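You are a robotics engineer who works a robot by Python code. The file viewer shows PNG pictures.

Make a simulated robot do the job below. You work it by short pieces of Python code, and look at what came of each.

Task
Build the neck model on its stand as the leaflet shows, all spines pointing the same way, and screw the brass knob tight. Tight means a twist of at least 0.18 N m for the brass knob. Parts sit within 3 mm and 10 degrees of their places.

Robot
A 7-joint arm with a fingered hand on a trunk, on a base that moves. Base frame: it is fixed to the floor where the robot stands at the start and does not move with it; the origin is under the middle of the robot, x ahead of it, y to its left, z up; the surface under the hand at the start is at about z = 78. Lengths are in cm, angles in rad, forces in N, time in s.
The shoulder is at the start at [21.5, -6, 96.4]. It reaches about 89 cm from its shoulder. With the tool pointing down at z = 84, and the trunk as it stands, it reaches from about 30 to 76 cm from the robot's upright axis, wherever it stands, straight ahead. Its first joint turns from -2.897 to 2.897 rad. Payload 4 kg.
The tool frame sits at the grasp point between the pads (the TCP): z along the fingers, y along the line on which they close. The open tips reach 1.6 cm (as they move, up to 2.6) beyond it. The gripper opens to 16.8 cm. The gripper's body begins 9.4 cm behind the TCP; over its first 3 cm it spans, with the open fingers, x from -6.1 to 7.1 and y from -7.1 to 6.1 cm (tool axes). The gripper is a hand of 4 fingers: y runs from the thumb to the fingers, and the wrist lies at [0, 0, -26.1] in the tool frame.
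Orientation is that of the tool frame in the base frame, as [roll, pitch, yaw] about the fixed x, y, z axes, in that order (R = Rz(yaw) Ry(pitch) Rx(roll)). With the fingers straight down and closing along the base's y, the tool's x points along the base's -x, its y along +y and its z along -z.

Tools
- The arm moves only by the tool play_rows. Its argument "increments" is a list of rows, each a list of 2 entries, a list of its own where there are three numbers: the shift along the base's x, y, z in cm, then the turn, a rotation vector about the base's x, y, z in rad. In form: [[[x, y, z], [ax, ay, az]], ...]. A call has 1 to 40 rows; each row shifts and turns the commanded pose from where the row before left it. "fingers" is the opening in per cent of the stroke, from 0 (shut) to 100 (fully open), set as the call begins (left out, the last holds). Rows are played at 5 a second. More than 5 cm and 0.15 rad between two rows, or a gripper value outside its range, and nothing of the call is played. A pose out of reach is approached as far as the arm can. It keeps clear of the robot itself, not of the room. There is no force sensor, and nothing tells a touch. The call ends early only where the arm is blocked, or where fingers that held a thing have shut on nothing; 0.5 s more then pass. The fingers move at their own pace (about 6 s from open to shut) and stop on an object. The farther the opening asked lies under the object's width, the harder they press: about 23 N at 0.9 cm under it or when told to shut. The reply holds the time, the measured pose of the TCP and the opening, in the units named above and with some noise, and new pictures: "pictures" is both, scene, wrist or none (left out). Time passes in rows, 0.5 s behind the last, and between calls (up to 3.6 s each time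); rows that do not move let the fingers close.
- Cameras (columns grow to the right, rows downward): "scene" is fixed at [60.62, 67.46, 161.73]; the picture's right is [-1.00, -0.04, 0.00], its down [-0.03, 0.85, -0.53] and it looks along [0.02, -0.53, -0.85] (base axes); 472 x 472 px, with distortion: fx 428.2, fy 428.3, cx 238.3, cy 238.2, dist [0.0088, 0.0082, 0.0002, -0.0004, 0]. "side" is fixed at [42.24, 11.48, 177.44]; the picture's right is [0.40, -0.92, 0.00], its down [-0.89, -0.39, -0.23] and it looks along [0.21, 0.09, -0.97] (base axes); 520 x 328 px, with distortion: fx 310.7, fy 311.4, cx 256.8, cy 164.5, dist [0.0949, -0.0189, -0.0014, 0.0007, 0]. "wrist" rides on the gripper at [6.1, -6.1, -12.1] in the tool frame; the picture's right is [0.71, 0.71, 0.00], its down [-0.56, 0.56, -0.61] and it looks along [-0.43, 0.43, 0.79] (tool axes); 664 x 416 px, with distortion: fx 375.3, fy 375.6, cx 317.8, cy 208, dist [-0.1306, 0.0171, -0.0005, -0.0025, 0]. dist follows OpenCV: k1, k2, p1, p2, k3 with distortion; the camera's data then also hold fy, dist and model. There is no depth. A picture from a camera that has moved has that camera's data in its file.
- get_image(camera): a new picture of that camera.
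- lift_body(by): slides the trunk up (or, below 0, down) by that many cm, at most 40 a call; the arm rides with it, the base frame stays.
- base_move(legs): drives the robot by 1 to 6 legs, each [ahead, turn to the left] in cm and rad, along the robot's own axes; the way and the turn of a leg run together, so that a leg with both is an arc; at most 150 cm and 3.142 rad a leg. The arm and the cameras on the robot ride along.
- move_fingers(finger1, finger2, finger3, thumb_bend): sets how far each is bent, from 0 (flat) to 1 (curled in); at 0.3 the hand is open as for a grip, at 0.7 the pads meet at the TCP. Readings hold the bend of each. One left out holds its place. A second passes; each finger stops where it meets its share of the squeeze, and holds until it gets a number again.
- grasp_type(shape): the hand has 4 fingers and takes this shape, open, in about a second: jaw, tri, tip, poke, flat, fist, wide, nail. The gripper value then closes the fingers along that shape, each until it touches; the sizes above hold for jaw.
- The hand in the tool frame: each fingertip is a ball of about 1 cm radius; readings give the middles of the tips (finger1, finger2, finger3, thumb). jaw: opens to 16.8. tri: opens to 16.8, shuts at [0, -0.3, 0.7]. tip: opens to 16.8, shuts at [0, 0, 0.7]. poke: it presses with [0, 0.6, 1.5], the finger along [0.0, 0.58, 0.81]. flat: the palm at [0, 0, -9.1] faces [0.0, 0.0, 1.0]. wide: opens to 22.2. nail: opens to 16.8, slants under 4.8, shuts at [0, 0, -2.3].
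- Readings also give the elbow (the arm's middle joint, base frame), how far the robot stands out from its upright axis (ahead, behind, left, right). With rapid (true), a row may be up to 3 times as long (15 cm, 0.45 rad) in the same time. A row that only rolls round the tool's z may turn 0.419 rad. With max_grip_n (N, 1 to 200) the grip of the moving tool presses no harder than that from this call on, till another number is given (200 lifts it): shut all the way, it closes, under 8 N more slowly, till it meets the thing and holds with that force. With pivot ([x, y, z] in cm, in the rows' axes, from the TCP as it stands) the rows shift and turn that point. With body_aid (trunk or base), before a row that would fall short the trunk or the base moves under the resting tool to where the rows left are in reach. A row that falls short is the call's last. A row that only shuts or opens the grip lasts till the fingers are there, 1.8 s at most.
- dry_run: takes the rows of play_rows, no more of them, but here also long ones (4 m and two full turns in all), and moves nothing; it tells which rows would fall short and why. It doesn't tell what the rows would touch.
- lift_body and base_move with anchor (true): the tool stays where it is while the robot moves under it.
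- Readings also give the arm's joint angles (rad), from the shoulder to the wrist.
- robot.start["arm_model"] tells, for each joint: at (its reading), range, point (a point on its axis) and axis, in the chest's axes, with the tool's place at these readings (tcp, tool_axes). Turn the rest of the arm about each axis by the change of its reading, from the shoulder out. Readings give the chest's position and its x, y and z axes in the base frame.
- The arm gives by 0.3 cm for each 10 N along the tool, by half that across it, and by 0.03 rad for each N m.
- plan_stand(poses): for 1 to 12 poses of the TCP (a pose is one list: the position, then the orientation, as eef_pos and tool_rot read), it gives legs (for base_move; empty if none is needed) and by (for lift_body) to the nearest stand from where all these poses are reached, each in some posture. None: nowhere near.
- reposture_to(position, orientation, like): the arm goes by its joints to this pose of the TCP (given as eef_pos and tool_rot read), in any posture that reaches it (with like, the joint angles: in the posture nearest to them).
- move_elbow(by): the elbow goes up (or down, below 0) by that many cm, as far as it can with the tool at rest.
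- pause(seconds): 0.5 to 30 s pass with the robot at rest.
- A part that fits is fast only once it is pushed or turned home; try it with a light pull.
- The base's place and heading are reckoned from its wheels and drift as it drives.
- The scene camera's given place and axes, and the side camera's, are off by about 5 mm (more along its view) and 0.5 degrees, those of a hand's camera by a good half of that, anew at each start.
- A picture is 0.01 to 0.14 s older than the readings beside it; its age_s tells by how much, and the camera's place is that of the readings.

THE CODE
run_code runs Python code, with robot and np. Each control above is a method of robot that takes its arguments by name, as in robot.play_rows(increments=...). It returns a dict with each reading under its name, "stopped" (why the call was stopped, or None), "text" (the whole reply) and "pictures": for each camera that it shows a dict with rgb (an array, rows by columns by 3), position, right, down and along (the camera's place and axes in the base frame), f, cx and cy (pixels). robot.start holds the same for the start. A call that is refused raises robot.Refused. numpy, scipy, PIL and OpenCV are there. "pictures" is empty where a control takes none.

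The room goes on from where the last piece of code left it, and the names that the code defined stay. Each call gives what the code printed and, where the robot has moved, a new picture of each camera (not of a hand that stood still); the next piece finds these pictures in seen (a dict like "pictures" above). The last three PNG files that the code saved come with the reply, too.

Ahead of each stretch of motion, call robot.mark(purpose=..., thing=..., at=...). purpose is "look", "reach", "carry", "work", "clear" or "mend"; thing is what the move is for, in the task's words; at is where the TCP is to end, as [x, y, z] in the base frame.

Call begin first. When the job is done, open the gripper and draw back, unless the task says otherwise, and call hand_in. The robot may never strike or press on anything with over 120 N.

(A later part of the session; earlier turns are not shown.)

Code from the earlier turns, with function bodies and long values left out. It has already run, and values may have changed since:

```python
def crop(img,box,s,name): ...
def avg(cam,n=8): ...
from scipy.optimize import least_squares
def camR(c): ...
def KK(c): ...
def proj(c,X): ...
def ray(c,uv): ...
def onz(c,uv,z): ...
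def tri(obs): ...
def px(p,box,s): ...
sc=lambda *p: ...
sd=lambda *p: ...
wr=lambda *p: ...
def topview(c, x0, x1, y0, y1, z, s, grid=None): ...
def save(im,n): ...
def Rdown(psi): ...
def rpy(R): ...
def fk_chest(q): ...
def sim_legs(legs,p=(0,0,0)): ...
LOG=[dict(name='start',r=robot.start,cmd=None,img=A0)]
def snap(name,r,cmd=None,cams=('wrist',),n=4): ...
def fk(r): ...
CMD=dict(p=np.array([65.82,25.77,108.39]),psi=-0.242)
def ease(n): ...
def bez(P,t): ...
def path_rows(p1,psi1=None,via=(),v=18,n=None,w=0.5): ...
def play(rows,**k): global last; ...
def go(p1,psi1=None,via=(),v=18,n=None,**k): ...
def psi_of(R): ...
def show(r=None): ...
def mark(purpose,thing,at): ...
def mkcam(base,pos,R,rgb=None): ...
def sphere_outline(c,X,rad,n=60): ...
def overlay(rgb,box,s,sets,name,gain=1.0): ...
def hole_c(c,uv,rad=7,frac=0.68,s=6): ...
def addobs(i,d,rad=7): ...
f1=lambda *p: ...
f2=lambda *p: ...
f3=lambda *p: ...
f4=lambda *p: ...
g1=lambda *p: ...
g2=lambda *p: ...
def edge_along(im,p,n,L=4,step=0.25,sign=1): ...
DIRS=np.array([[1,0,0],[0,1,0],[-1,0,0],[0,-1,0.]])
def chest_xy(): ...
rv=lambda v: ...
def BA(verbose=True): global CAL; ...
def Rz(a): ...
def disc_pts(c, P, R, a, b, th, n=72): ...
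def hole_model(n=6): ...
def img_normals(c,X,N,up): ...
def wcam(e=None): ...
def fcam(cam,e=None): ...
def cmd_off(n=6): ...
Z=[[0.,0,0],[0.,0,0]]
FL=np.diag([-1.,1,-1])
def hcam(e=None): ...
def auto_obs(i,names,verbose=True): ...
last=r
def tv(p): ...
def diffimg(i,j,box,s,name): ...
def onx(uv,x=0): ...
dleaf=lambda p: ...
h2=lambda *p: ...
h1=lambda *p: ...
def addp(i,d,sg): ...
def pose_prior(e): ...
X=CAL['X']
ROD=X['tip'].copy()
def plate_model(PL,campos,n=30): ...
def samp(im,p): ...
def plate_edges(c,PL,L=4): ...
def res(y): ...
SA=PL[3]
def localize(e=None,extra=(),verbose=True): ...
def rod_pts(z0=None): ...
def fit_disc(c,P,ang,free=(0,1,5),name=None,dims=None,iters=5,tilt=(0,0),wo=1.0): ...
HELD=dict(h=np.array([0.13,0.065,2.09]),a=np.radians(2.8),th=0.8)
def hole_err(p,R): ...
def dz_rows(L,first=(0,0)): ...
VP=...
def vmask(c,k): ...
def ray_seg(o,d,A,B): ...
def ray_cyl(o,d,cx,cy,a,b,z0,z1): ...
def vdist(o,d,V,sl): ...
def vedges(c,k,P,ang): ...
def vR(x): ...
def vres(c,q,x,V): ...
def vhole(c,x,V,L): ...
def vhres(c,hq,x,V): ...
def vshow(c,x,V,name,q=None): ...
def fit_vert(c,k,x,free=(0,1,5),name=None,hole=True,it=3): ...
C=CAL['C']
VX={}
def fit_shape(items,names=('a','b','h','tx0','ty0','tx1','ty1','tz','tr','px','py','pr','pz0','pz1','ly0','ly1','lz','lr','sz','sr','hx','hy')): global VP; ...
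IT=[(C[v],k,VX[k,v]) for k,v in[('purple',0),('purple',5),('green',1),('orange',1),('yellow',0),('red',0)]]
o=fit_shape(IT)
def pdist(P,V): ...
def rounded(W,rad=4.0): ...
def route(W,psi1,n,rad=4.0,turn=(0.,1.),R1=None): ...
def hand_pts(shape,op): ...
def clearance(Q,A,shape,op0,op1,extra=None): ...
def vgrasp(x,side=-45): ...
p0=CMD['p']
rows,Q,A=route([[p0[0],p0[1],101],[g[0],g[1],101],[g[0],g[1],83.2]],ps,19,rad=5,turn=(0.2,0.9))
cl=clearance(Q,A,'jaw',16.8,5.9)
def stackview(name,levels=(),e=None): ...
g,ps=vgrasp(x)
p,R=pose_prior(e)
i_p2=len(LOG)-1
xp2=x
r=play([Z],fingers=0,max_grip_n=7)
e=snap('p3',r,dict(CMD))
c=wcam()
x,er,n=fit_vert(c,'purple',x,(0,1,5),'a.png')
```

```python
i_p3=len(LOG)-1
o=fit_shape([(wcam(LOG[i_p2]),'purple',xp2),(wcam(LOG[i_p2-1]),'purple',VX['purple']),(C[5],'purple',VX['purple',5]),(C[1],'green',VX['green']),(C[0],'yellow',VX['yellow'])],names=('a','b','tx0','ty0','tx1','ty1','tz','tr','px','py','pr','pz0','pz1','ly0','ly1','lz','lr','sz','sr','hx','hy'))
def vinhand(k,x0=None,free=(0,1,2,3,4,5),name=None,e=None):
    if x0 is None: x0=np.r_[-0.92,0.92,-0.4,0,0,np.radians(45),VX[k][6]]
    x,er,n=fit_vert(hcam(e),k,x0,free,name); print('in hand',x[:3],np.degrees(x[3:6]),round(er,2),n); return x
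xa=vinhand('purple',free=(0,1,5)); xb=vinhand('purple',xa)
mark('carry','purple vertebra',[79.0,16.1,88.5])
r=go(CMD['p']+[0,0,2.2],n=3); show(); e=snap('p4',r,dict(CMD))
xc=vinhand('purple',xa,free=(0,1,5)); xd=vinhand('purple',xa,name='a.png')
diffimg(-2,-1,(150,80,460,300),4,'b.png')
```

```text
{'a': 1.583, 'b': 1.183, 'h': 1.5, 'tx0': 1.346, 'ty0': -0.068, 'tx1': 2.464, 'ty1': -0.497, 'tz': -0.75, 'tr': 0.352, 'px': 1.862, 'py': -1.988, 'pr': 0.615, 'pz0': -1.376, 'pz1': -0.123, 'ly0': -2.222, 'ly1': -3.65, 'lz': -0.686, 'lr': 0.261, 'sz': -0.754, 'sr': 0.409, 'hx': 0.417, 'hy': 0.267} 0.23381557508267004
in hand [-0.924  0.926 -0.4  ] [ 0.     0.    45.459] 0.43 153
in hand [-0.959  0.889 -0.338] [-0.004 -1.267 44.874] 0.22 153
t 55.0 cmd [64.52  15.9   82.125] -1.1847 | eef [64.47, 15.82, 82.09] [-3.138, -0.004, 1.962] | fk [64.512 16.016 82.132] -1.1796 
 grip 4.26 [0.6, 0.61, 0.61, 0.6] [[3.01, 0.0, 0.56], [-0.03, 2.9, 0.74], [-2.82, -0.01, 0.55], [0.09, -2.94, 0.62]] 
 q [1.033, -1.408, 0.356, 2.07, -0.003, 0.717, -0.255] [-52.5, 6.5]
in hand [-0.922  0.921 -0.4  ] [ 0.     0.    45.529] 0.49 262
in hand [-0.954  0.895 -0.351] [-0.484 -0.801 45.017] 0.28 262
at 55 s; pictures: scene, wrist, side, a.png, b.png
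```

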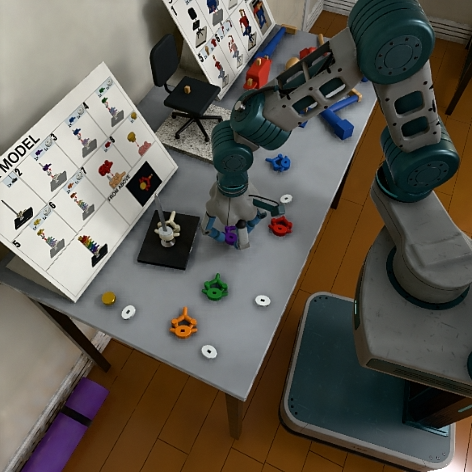

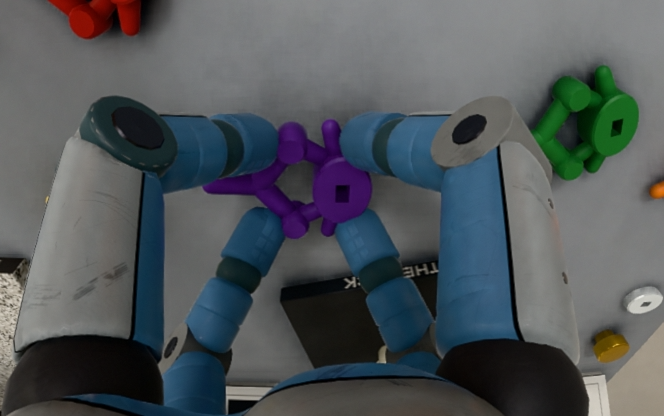

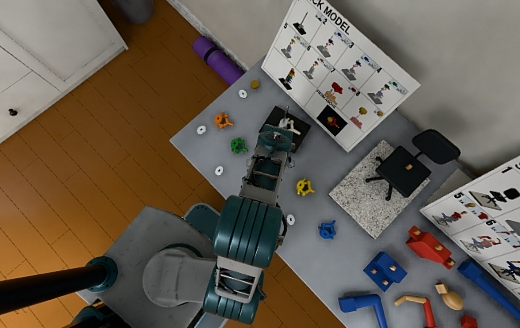

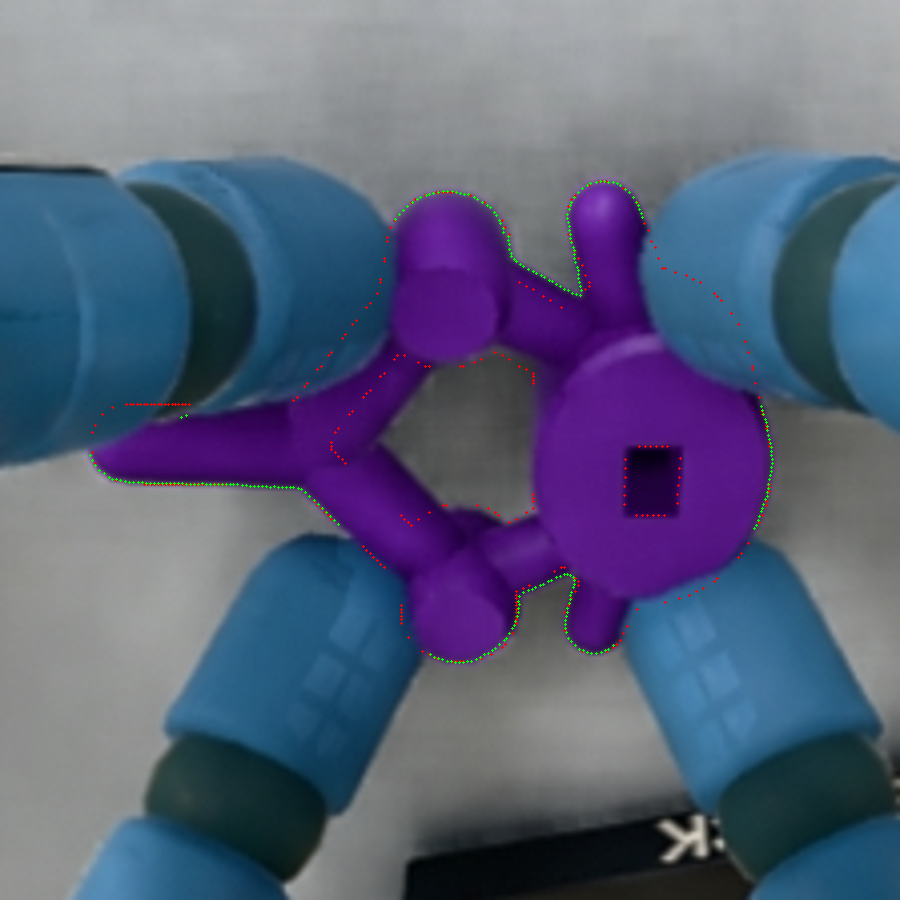

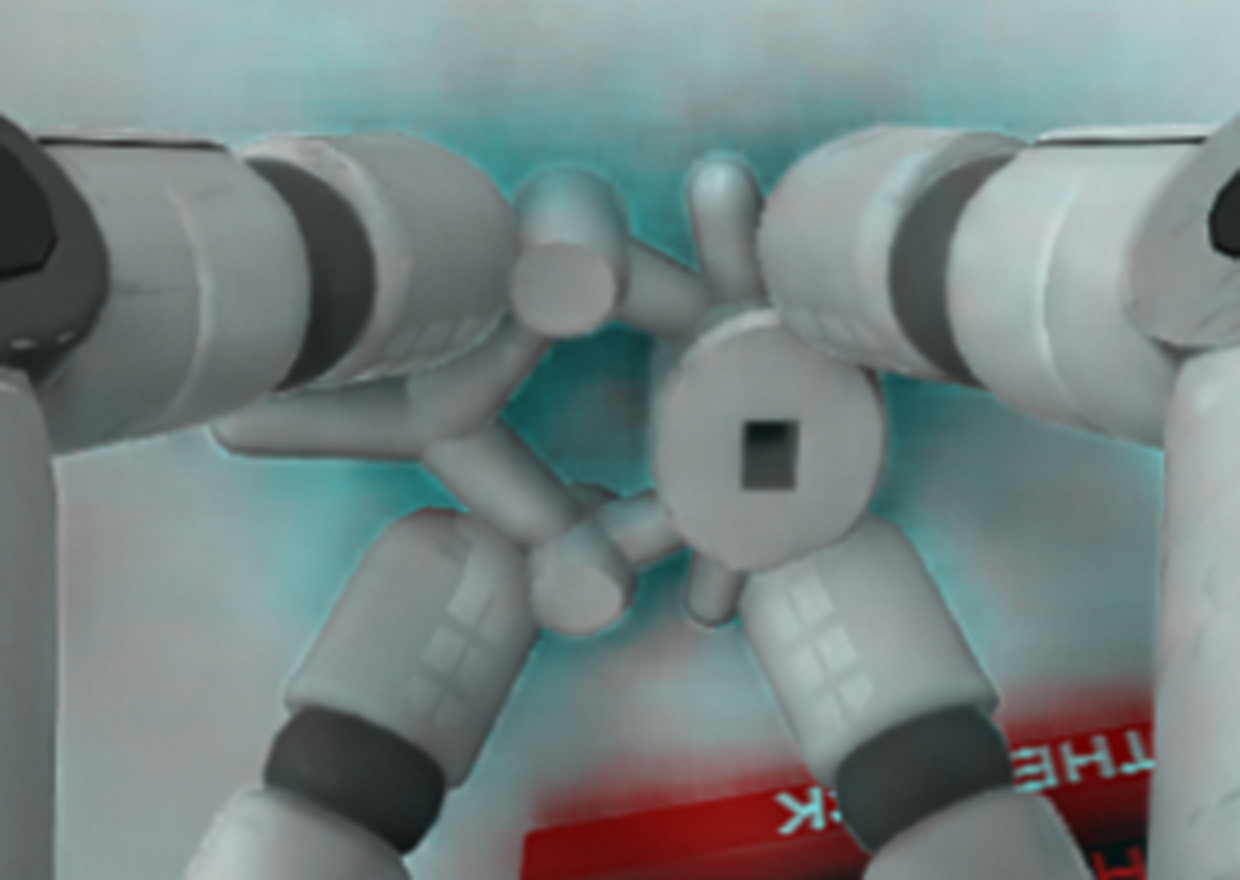

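```python
def set_held(x,th): 
    global HELD; HELD=dict(h=np.array(x[:3]),a=float(x[5]),th=th,R=rv([x[3],x[4],0]))
def hole_err(p,R):
    bot=p+R@FL@(HELD['h']-HELD['R']@[0,0,HELD['th']])
    return bot-ROD, (psi_of(R)+HELD['a']-SA+np.pi)%(2*np.pi)-np.pi
OFF=np.array([-0.11,0.06,0.0]); DPSI=0.004
def over_rod(gap,flip=0):
    ps=SA-HELD['a']+flip; return ROD+[0,0,gap]-Rz(ps)@(HELD['h']-[0,0,HELD['th']])-OFF, ps-DPSI
set_held((xc+xd)/2,1.5)
t,ps=over_rod(0.7); p0=CMD['p']
rows,Q,A=route([[p0[0]+1,p0[1],101.6],[t[0],t[1],101.6],t],ps,14,rad=6,turn=(0.05,0.8)); print(clearance(Q,A,'jaw',4.2,4.2),Q[-6:])
r=play(rows); show()
def check_v(k,name='a.png'):
    e=snap('v',last,dict(CMD)); c,p,R=localize(); x=vinhand(k,np.r_[HELD['h'],0,0,HELD['a'],VX[k][6]]); x1=vinhand(k,np.r_[HELD['h'],0,0,HELD['a'],VX[k][6]],free=(0,1,5))
    d,da=hole_err(p,R); print('tcp',p,'err',d,np.degrees(da),'off',p-CMD['p'])
    overlay(c['rgb'],(190,10,450,270),4,[proj(c,rod_pts())],name,1.2); return d,da,x,x1
d,da,x,x1=check_v('purple')
```

```text
[ 1.28 14.75] [[ 70.29   15.941 101.529]
 [ 73.243  15.966 101.6  ]
 [ 76.097  15.99  101.509]
 [ 78.438  16.01  101.127]
 [ 79.156  16.017  99.938]
 [ 79.156  16.017  99.389]]
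t 58.3 cmd [79.156 16.017 99.389] -0.9362 | eef [79.04, 15.99, 99.42] [3.14, -0.003, 2.205] | fk [79.187 16.242 99.425] -0.9378 
 grip 4.12 [0.6, 0.61, 0.61, 0.6] [[3.01, 0.0, 0.56], [-0.09, 2.87, 0.6], [-2.82, -0.01, 0.55], [0.09, -2.94, 0.62]] 
 q [0.71, -1.0, 0.456, 1.26, -0.031, 1.426, -0.553] [-52.5, 6.5]
loc n 63 d [ 0.037 -0.01  -0.025] [-0.051 -0.127  0.149] rms 0.22 sd [0.023 0.016 0.024]
in hand [-0.929  0.91  -0.419] [ 0.032 -0.614 45.031] 0.4 251
in hand [-0.94   0.891 -0.376] [ 0.     0.    45.207] 0.45 251
tcp [79.158 16.067 99.372] err [ 0.117 -0.016  0.688] -0.2923692694093023 off [ 0.001  0.051 -0.016]
at 58 s; pictures: scene, wrist, side, a.png
```

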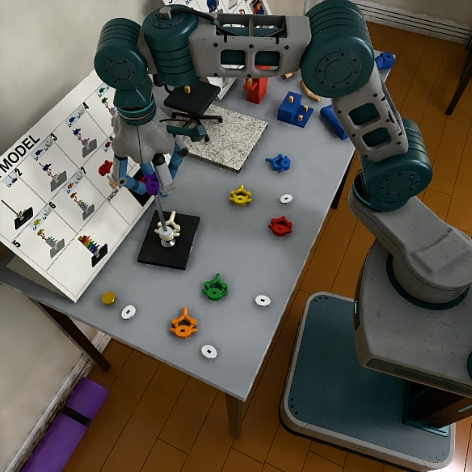

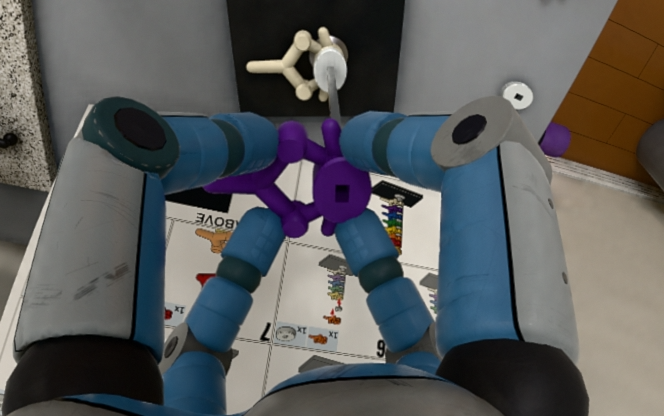

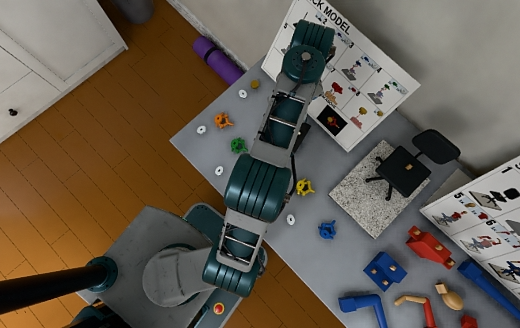

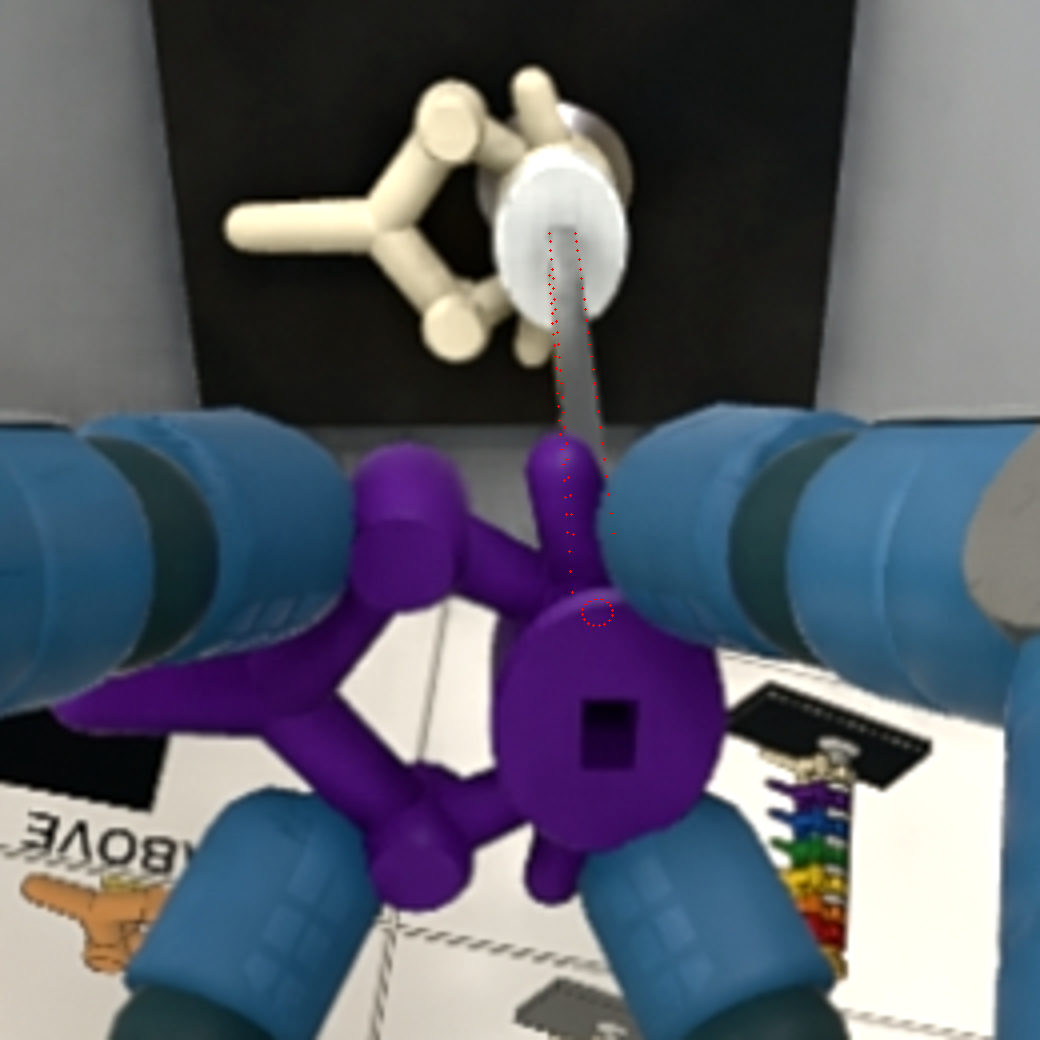

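```python
r=play(dz_rows([0.25,0.35,0.45,0.5,0.5,0.4],(-d[0],-d[1]))); show()
d,da,x,x1=check_v('purple')
```

```text
t 60.0 cmd [79.039 16.032 96.939] -0.9362 | eef [79.05, 16.1, 96.96] [3.138, -0.001, 2.203] | fk [79.072 16.183 96.986] -0.9399 
 grip 4.08 [0.6, 0.61, 0.61, 0.6] [[3.01, 0.0, 0.56], [-0.09, 2.87, 0.6], [-2.82, -0.01, 0.55], [0.09, -2.94, 0.62]] 
 q [0.737, -1.033, 0.468, 1.326, -0.019, 1.344, -0.557] [-52.5, 6.5]
loc n 50 d [-0.052  0.021 -0.04 ] [0.051 0.117 0.219] rms 0.25 sd [0.034 0.015 0.023]
in hand [-0.934  0.891 -0.379] [ 0.566 -0.425 45.126] 0.39 223
in hand [-0.927  0.901 -0.376] [ 0.     0.    45.034] 0.44 223
tcp [79.043 16.058 96.932] err [ 0.011 -0.025 -1.752] -0.3856254929812476 off [ 0.004  0.026 -0.007]
at 60 s; pictures: scene, wrist, side, a.png
```

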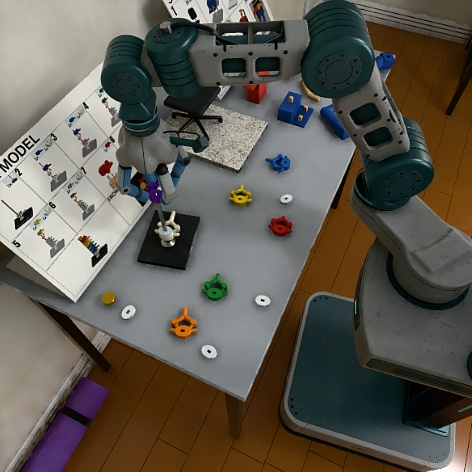

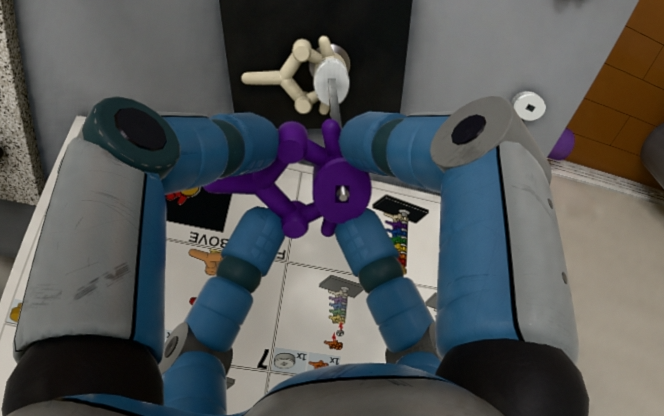

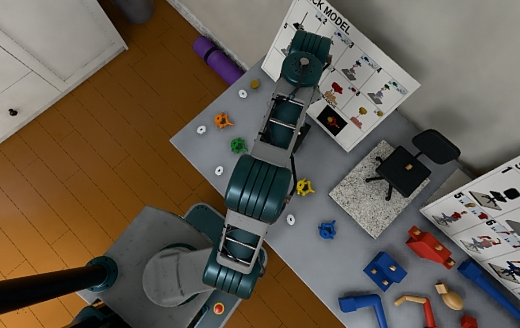

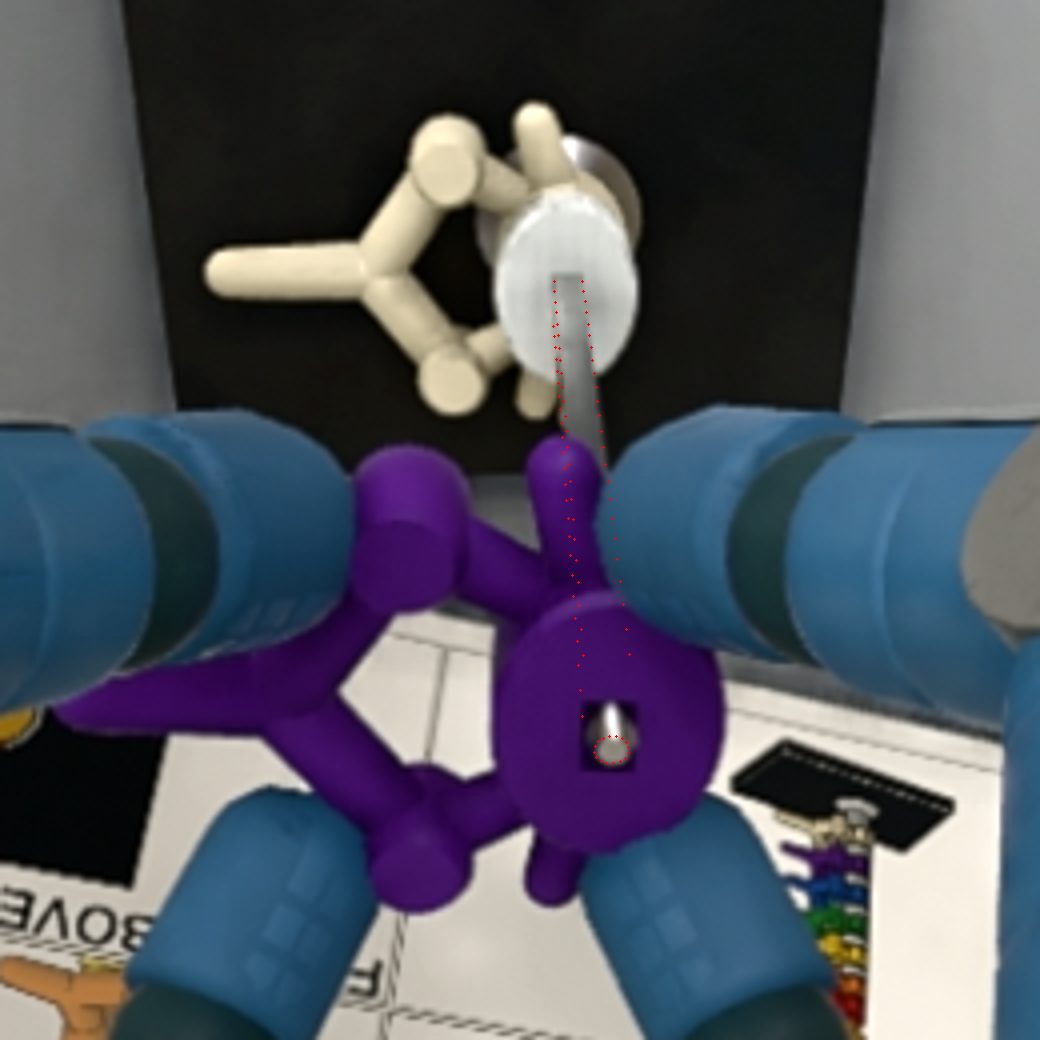

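```python
def slide_to(z,first=(0,0),n=None):
    D=CMD['p'][2]-z; n=n or int(np.ceil(D/1.0)); w_=np.sin(np.pi*(np.arange(n)+1)/(n+0.6)); return play(dz_rows(D*w_/w_.sum(),first))
r=slide_to(88.4,(0,0.03)); show()
d,da,x,x1=check_v('purple')
DX={}
for k,a,vs in [('d1',40,(0,6,7)),('d3',-9,(4,5,7,8)),('d4',-28,(0,1)),('d5',62,(1,15,16))]:
    L=[]
    for v in vs:
        x_,er=fit_disc(CAL['C'][v],X[k],np.radians(a),(0,1,5)); print(k,v,x_[:2],np.degrees(x_[5]).round(1),er.round(2)); L.append(x_[:6])
    DX[k]=np.median(L,0); DX[k][:3]=X[k]
```

```text
t 62.3 cmd [79.039 16.062 88.4  ] -0.9362 | eef [78.99, 16.05, 88.6] [3.138, -0.003, 2.205] | fk [79.044 16.297 88.529] -0.9365 
 grip 4.12 [0.61, 0.61, 0.61, 0.6] [[3.01, 0.0, 0.56], [-0.09, 2.87, 0.6], [-2.82, -0.01, 0.55], [0.09, -2.94, 0.62]] 
 q [0.775, -1.082, 0.569, 1.468, -0.01, 1.103, -0.559] [-52.5, 6.5]
loc n 41 d [ 0.033 -0.082 -0.05 ] [-0.07  -0.089 -0.027] rms 0.2 sd [0.019 0.01  0.015]
in hand [-0.938  0.891 -0.334] [ 0.619  0.448 45.006] 0.37 233
in hand [-0.928  0.913 -0.376] [ 0.     0.    44.661] 0.4 233
tcp [79.044 16.031 88.504] err [  0.008  -0.05  -10.179] -0.2850552464409756 off [ 0.005 -0.031  0.104]
d1 0 [52.363  3.406] 35.4 0.25
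d1 6 [52.351  3.406] 36.9 0.28
d1 7 [52.347  3.428] 37.4 0.21
d3 4 [57.575 30.59 ] -10.7 0.16
d3 5 [57.596 30.596] -11.4 0.17
d3 7 [57.587 30.596] -10.6 0.15
d3 8 [57.591 30.594] -11.6 0.17
d4 0 [67.885 41.932] -33.0 0.32
d4 1 [67.867 41.939] -32.7 0.39
d5 1 [85.283 34.471] 56.8 0.25
d5 15 [85.26  34.467] 59.2 0.23
d5 16 [85.248 34.463] 58.7 0.31
at 62 s; pictures: scene, wrist, side, a.png
```

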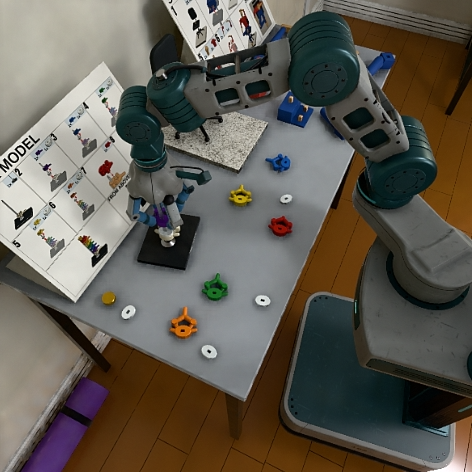

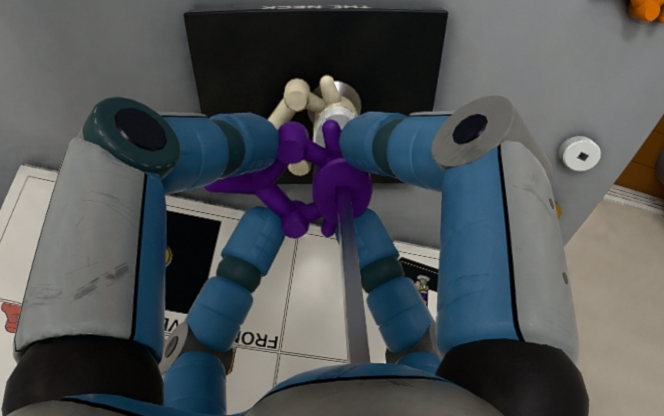

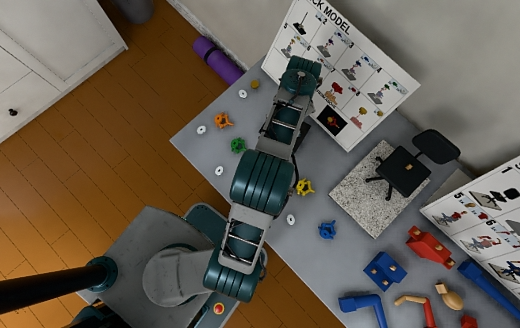

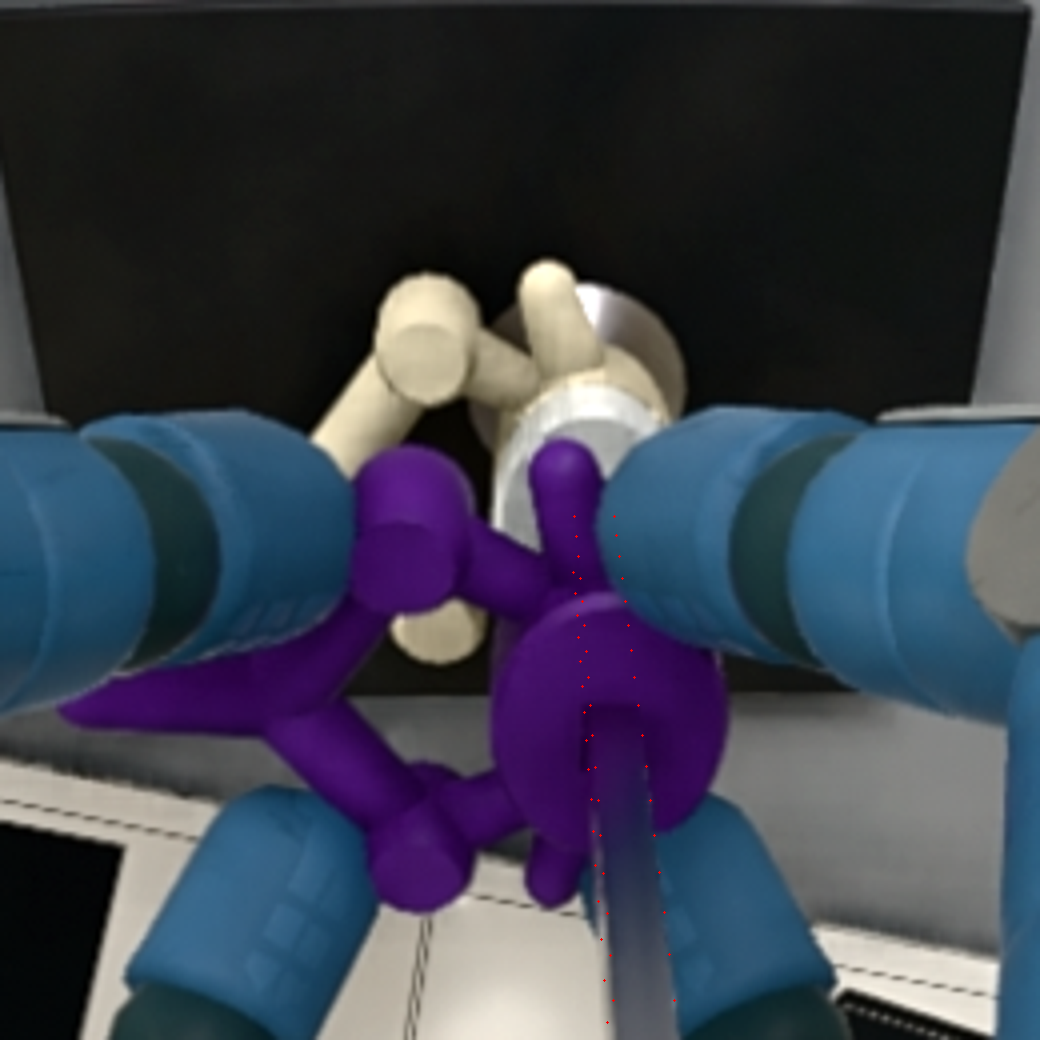

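```python
p0=CMD['p']; mark('clear','purple vertebra',[p0[0],p0[1],100])
r=robot.grasp_type(shape='nail'); last=r; print(r['stopped'],r['fingertips'])
def seat_check(k,ztop,name='a.png'):
    e=snap('rel',last,dict(CMD),('wrist','scene')); c,p,R=localize()
    x0=np.r_[ROD[:2],ztop,0,0,SA,VX[k][6]]
    x,er,n=fit_vert(c,k,x0,(1,2,5),name,hole=False); print('seat',x[:3],np.degrees(x[5]-SA),er,n,'tcp',p); return x
xs=seat_check('purple',85.2); stackview('b.png',[85.2])
```

```text
None [[11.57, -0.02, -0.61], [0.03, 8.91, 0.92], [-11.51, -0.02, -0.5], [-0.03, -9.11, 0.84]]
loc n 78 d [-0.052 -0.005 -0.076] [-0.102  0.056  0.375] rms 0.21 sd [0.015 0.009 0.012]
seat [79.216 17.318 85.294] 0.08970145716623971 0.20878222361415688 197 tcp [78.957 16.014 88.454]
at 63 s; pictures: scene, wrist, side, a.png, b.png
```

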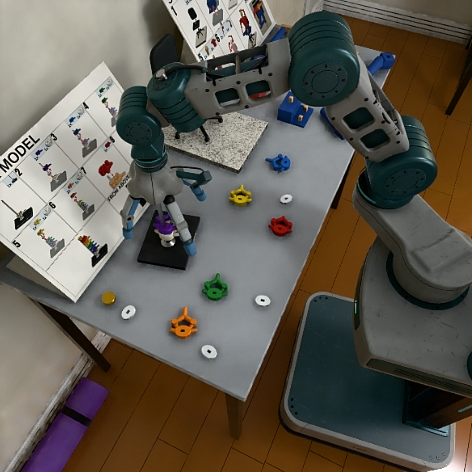

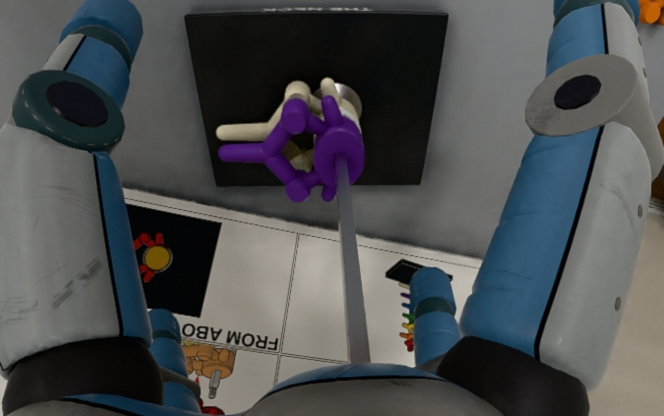

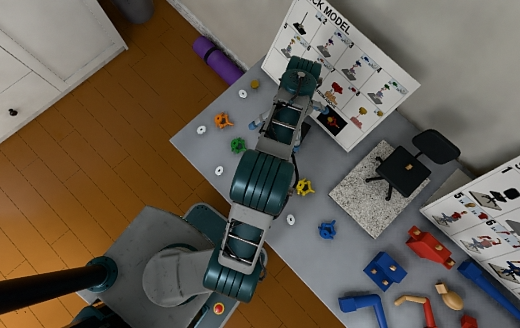

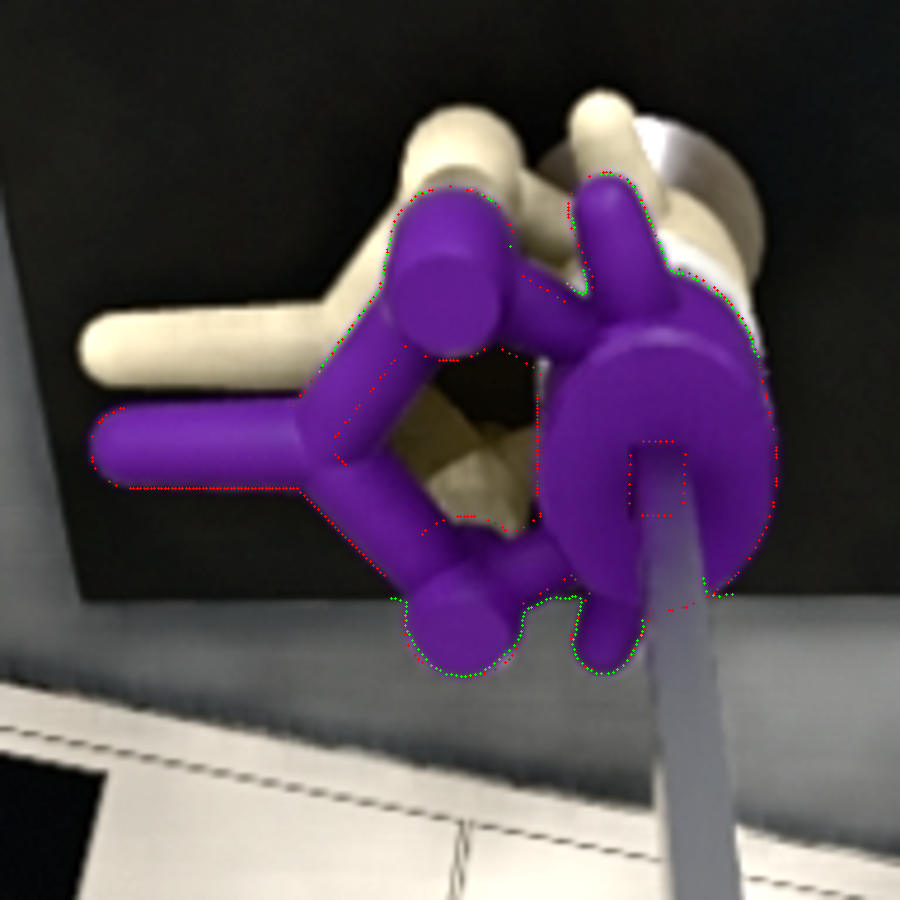

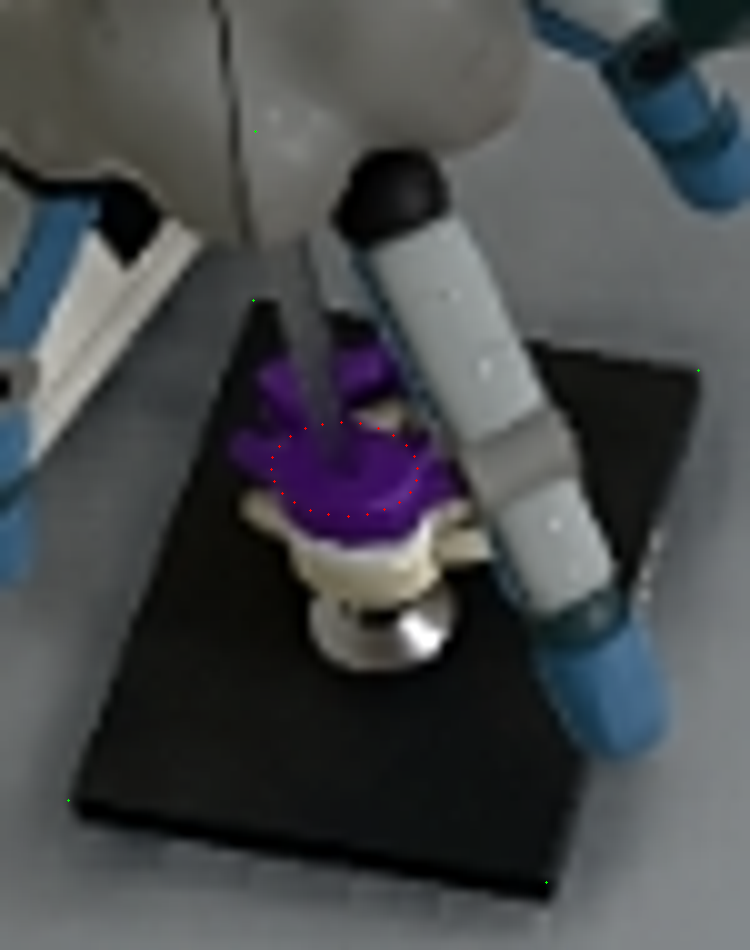

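```python
def reach(g,ps,z,n,shape,op,thing,zend,turn=(0.2,0.92),ztop=101):
    p0=CMD['p']; rows,Q,A=route([[p0[0],p0[1],ztop],[g[0],g[1],ztop],[g[0],g[1],z]],ps,n,rad=8,turn=turn)
    cl=clearance(Q,A,shape,16.8,op*0.168); print('clear',cl); assert min(cl)>0.8
    t=robot.dry_run(increments=rows)['text']; assert t.startswith('every row'),t
    mark('reach',thing,[g[0],g[1],zend]); r=play(rows,fingers=op); show()
    return snap('hover',r,dict(CMD),('wrist','scene'))
e=reach(DX['d1'],DX['d1'][5],80.5,23,'nail',21,'second white disc',76.9)
c=wcam(); x,er=fit_disc(c,DX['d1'][:3],DX['d1'][5],(0,1,5),'a.png'); print(x[:3],np.degrees(x[5]),er,pose_prior(e)[0])
crop(e['img']['scene']['rgb'],(200,110,370,270),6,'b.png')
```

```text
clear [1.88 3.35]
t 68.1 cmd [52.351  3.42  80.5  ] 0.6449 | eef [52.2, 3.47, 80.57] [3.137, -0.002, -2.499] | fk [52.155  3.508 80.563] 0.6404 
 grip 3.47 [0.05, 0.69, 0.04, 0.45] [[12.42, 0.07, -1.37], [0.02, 2.72, -2.27], [-12.36, -0.01, -1.24], [0.02, -2.66, -2.4]] 
 q [1.433, -1.426, 0.262, 2.3, 0.0, 0.585, -2.459] [-52.5, 6.5]
[52.3    3.433 78.761] 37.254014887279716 0.13701877138153215 [52.215  3.562 80.503]
at 68 s; pictures: scene, wrist, side, a.png, b.png
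```

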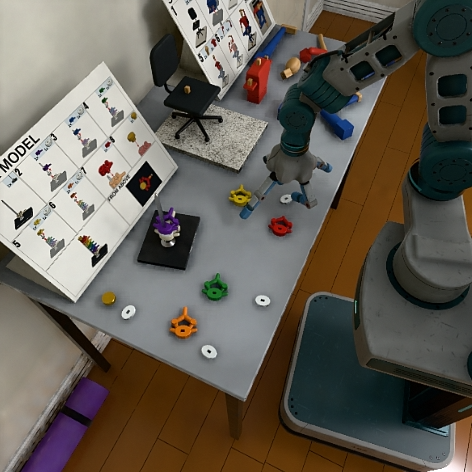

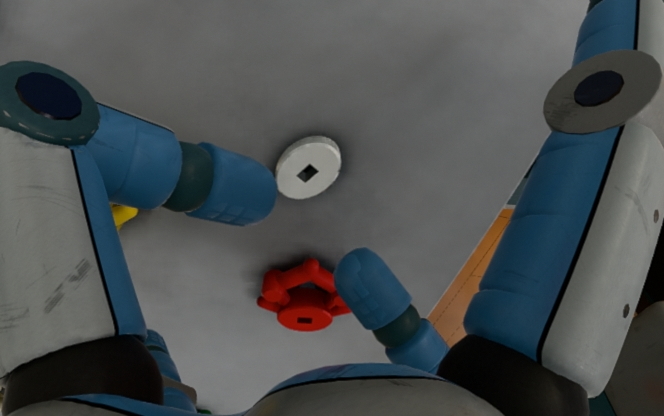

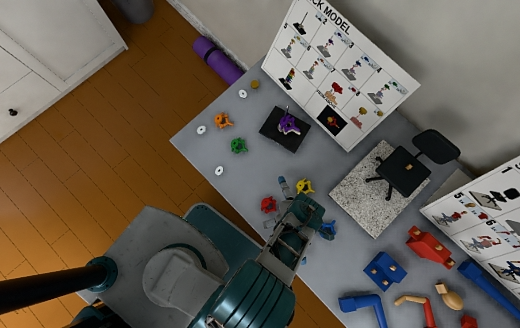

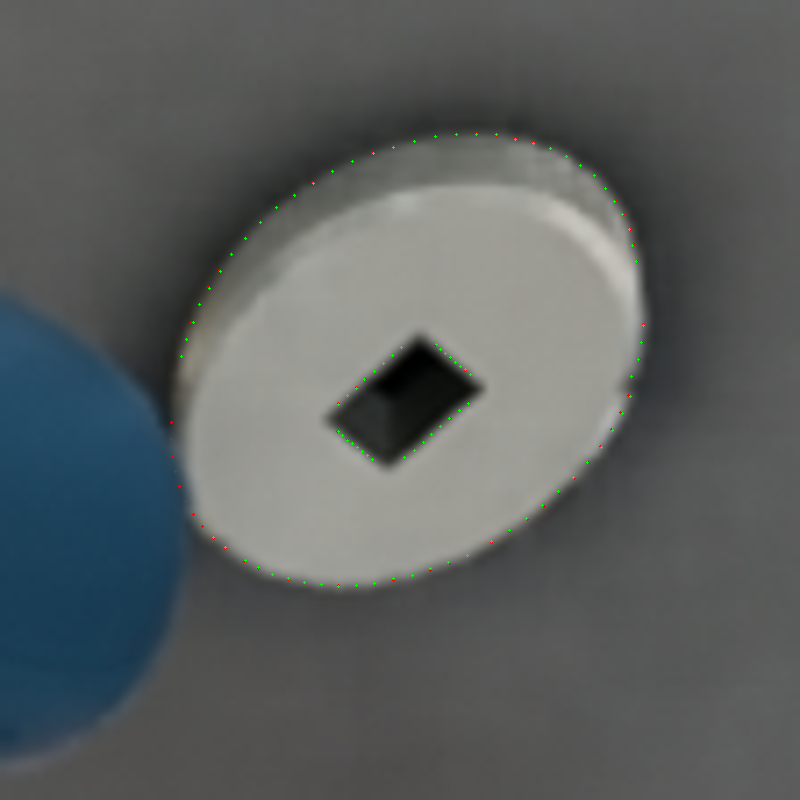

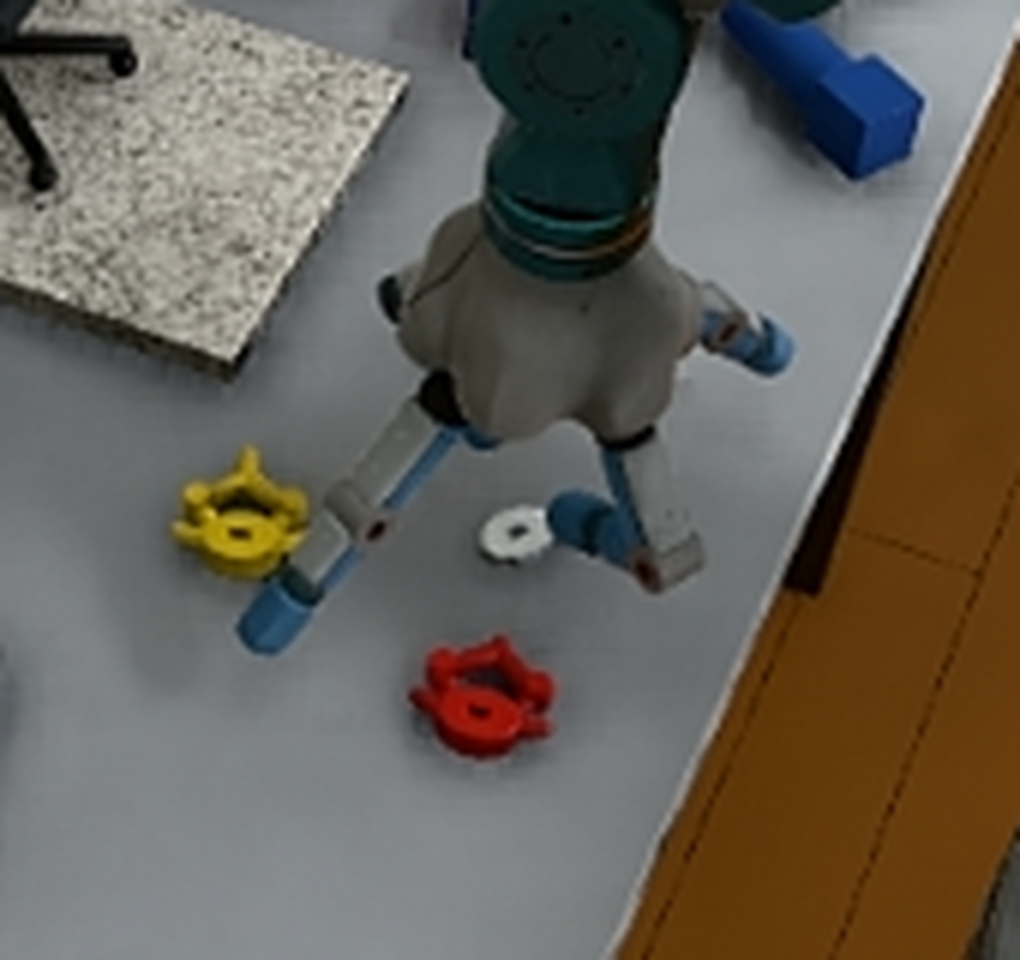

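```python
p,R=pose_prior(e); t=CMD['p']+np.r_[x[:2]-p[:2],0]; t[2]=76.25
r=go(t,CMD['psi']+x[5]-psi_of(R),n=7,max_grip_n=5); show()
e=snap('down',r,dict(CMD)); e['contact']=True; p,R=pose_prior(e)
def dinhand(h0,a0=0.,free=(0,1,2,5),name=None,e=None,tilt=(0,0)):
    x,er=fit_disc(hcam(e),h0,a0,free,name,tilt=tilt); x2,_=fit_disc(hcam(e),x[:3],x[5],(0,1,5),wo=0,tilt=x[3:5]); print('disc in hand',x[:3],np.degrees(x[3:6]),'hole',x2[:2],np.degrees(x2[5]).round(1),er.round(2)); return x
xh=dinhand([0,0,78.74-p[2]],name='a.png'); print(p)
```

```text
t 70.0 cmd [52.436  3.291 76.25 ] 0.6529 | eef [52.5, 3.27, 76.84] [3.141, 0.003, -2.492] | fk [52.441  3.294 77.029] 0.6504 
 grip 3.47 [0.0, 0.69, 0.0, 0.45] [[12.9, 0.0, -1.76], [0.02, 2.72, -2.27], [-12.7, -0.09, -1.66], [0.02, -2.66, -2.4]] 
 q [1.419, -1.405, 0.384, 2.306, -0.002, 0.452, -2.475] [-52.5, 6.5]
disc in hand [-0.058  0.111  1.823] [ 0.     0.    -0.423] hole [-0.057  0.112] 0.4 0.18
[52.427  3.356 76.947]
at 70 s; pictures: scene, wrist, side, a.png
```

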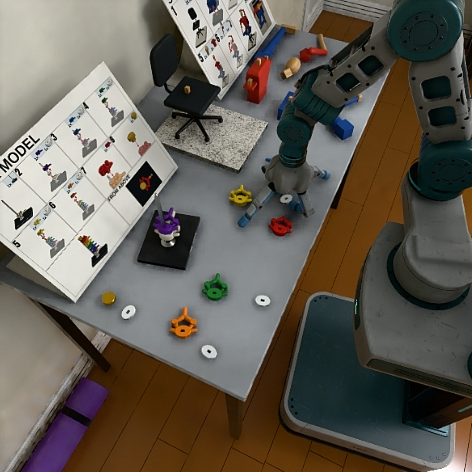

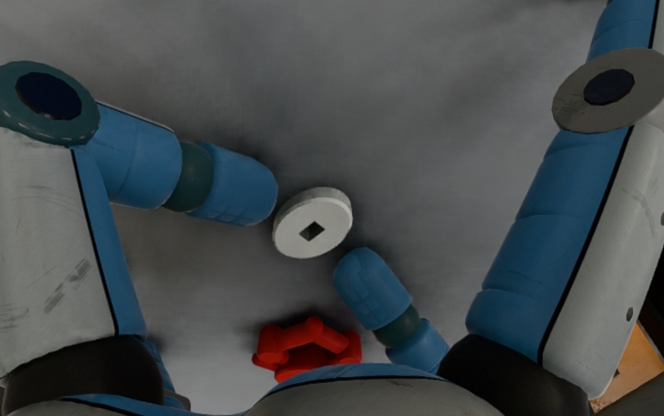

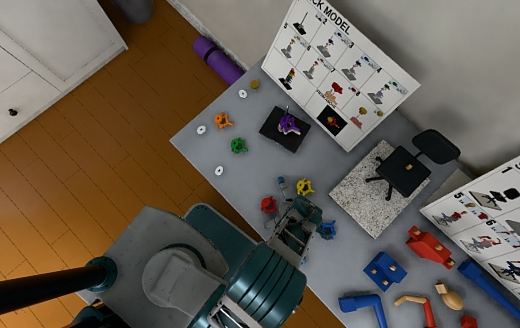

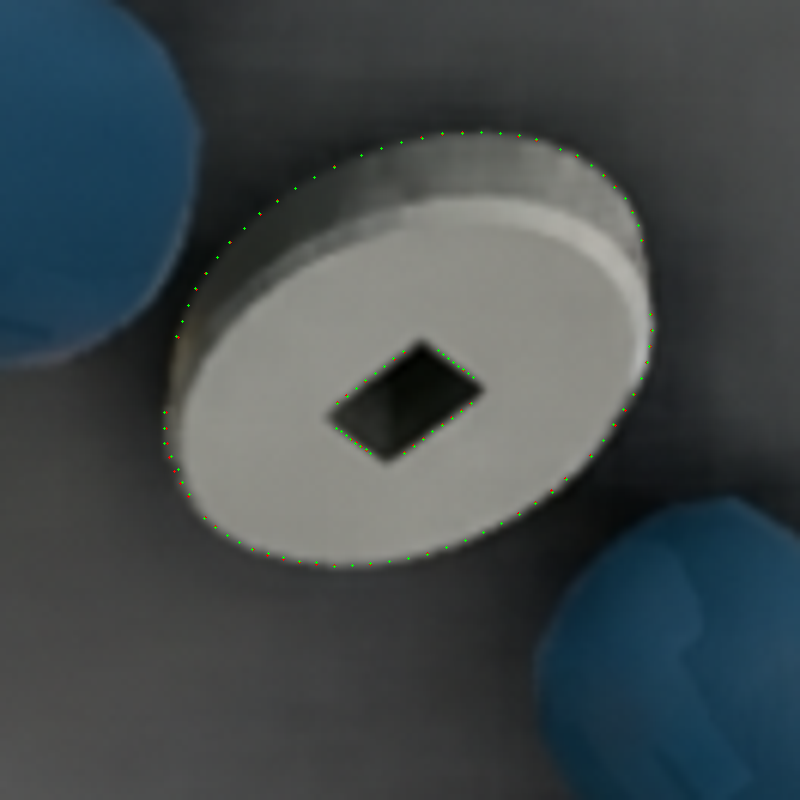

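```python
r=play([[[0,0,-0.15],[0.,0,0]]]+[Z]*4,fingers=0,max_grip_n=5); show()
e=snap('shut',r,dict(CMD)); e['contact']=True; xh=dinhand(xh[:3]+[0,-0.05,0.1],name='b.png')
assert 1.7<r['grip_width']<2.5
mark('carry','second white disc',[79.2,17.3,88.6])
r=play(dz_rows([-0.7,-0.8,-0.8])); show()
e=snap('lift',r,dict(CMD)); xh=dinhand(xh[:3],name='a.png'); xt=dinhand(xh[:3],free=range(6))
```

```text
t 71.5 cmd [52.436  3.291 76.1  ] 0.6529 | eef [52.52, 3.27, 76.82] [-3.14, 0.004, -2.491] | fk [52.459  3.337 77.   ] 0.6528 
 grip 1.9 [0.0, 0.74, 0.0, 0.51] [[12.9, 0.0, -1.76], [-0.01, 1.76, -2.53], [-12.7, -0.09, -1.66], [0.02, -1.8, -2.5]] 
 q [1.419, -1.405, 0.386, 2.306, -0.003, 0.449, -2.477] [-52.5, 6.5]
disc in hand [-0.168 -0.019  1.863] [ 0.     0.    -0.378] hole [-0.166 -0.017] 0.9 0.18
t 72.6 cmd [52.436  3.291 78.4  ] 0.6529 | eef [52.28, 3.39, 78.46] [3.136, -0.002, -2.493] | fk [52.477  3.308 78.492] 0.6493 
 grip 1.75 [0.11, 0.74, 0.14, 0.52] [[11.71, -0.03, -0.58], [-0.01, 1.76, -2.53], [-11.49, -0.02, -0.53], [0.02, -1.76, -2.38]] 
 q [1.415, -1.401, 0.326, 2.309, 0.0, 0.51, -2.475] [-52.5, 6.5]
disc in hand [-0.18  -0.029  1.731] [ 0.     0.    -0.728] hole [-0.175 -0.025] 0.3 0.22
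disc in hand [-0.195 -0.045  1.764] [0.077 1.295 0.641] hole [-0.195 -0.044] 0.9 0.17
at 73 s; pictures: scene, wrist, side, b.png, a.png
```

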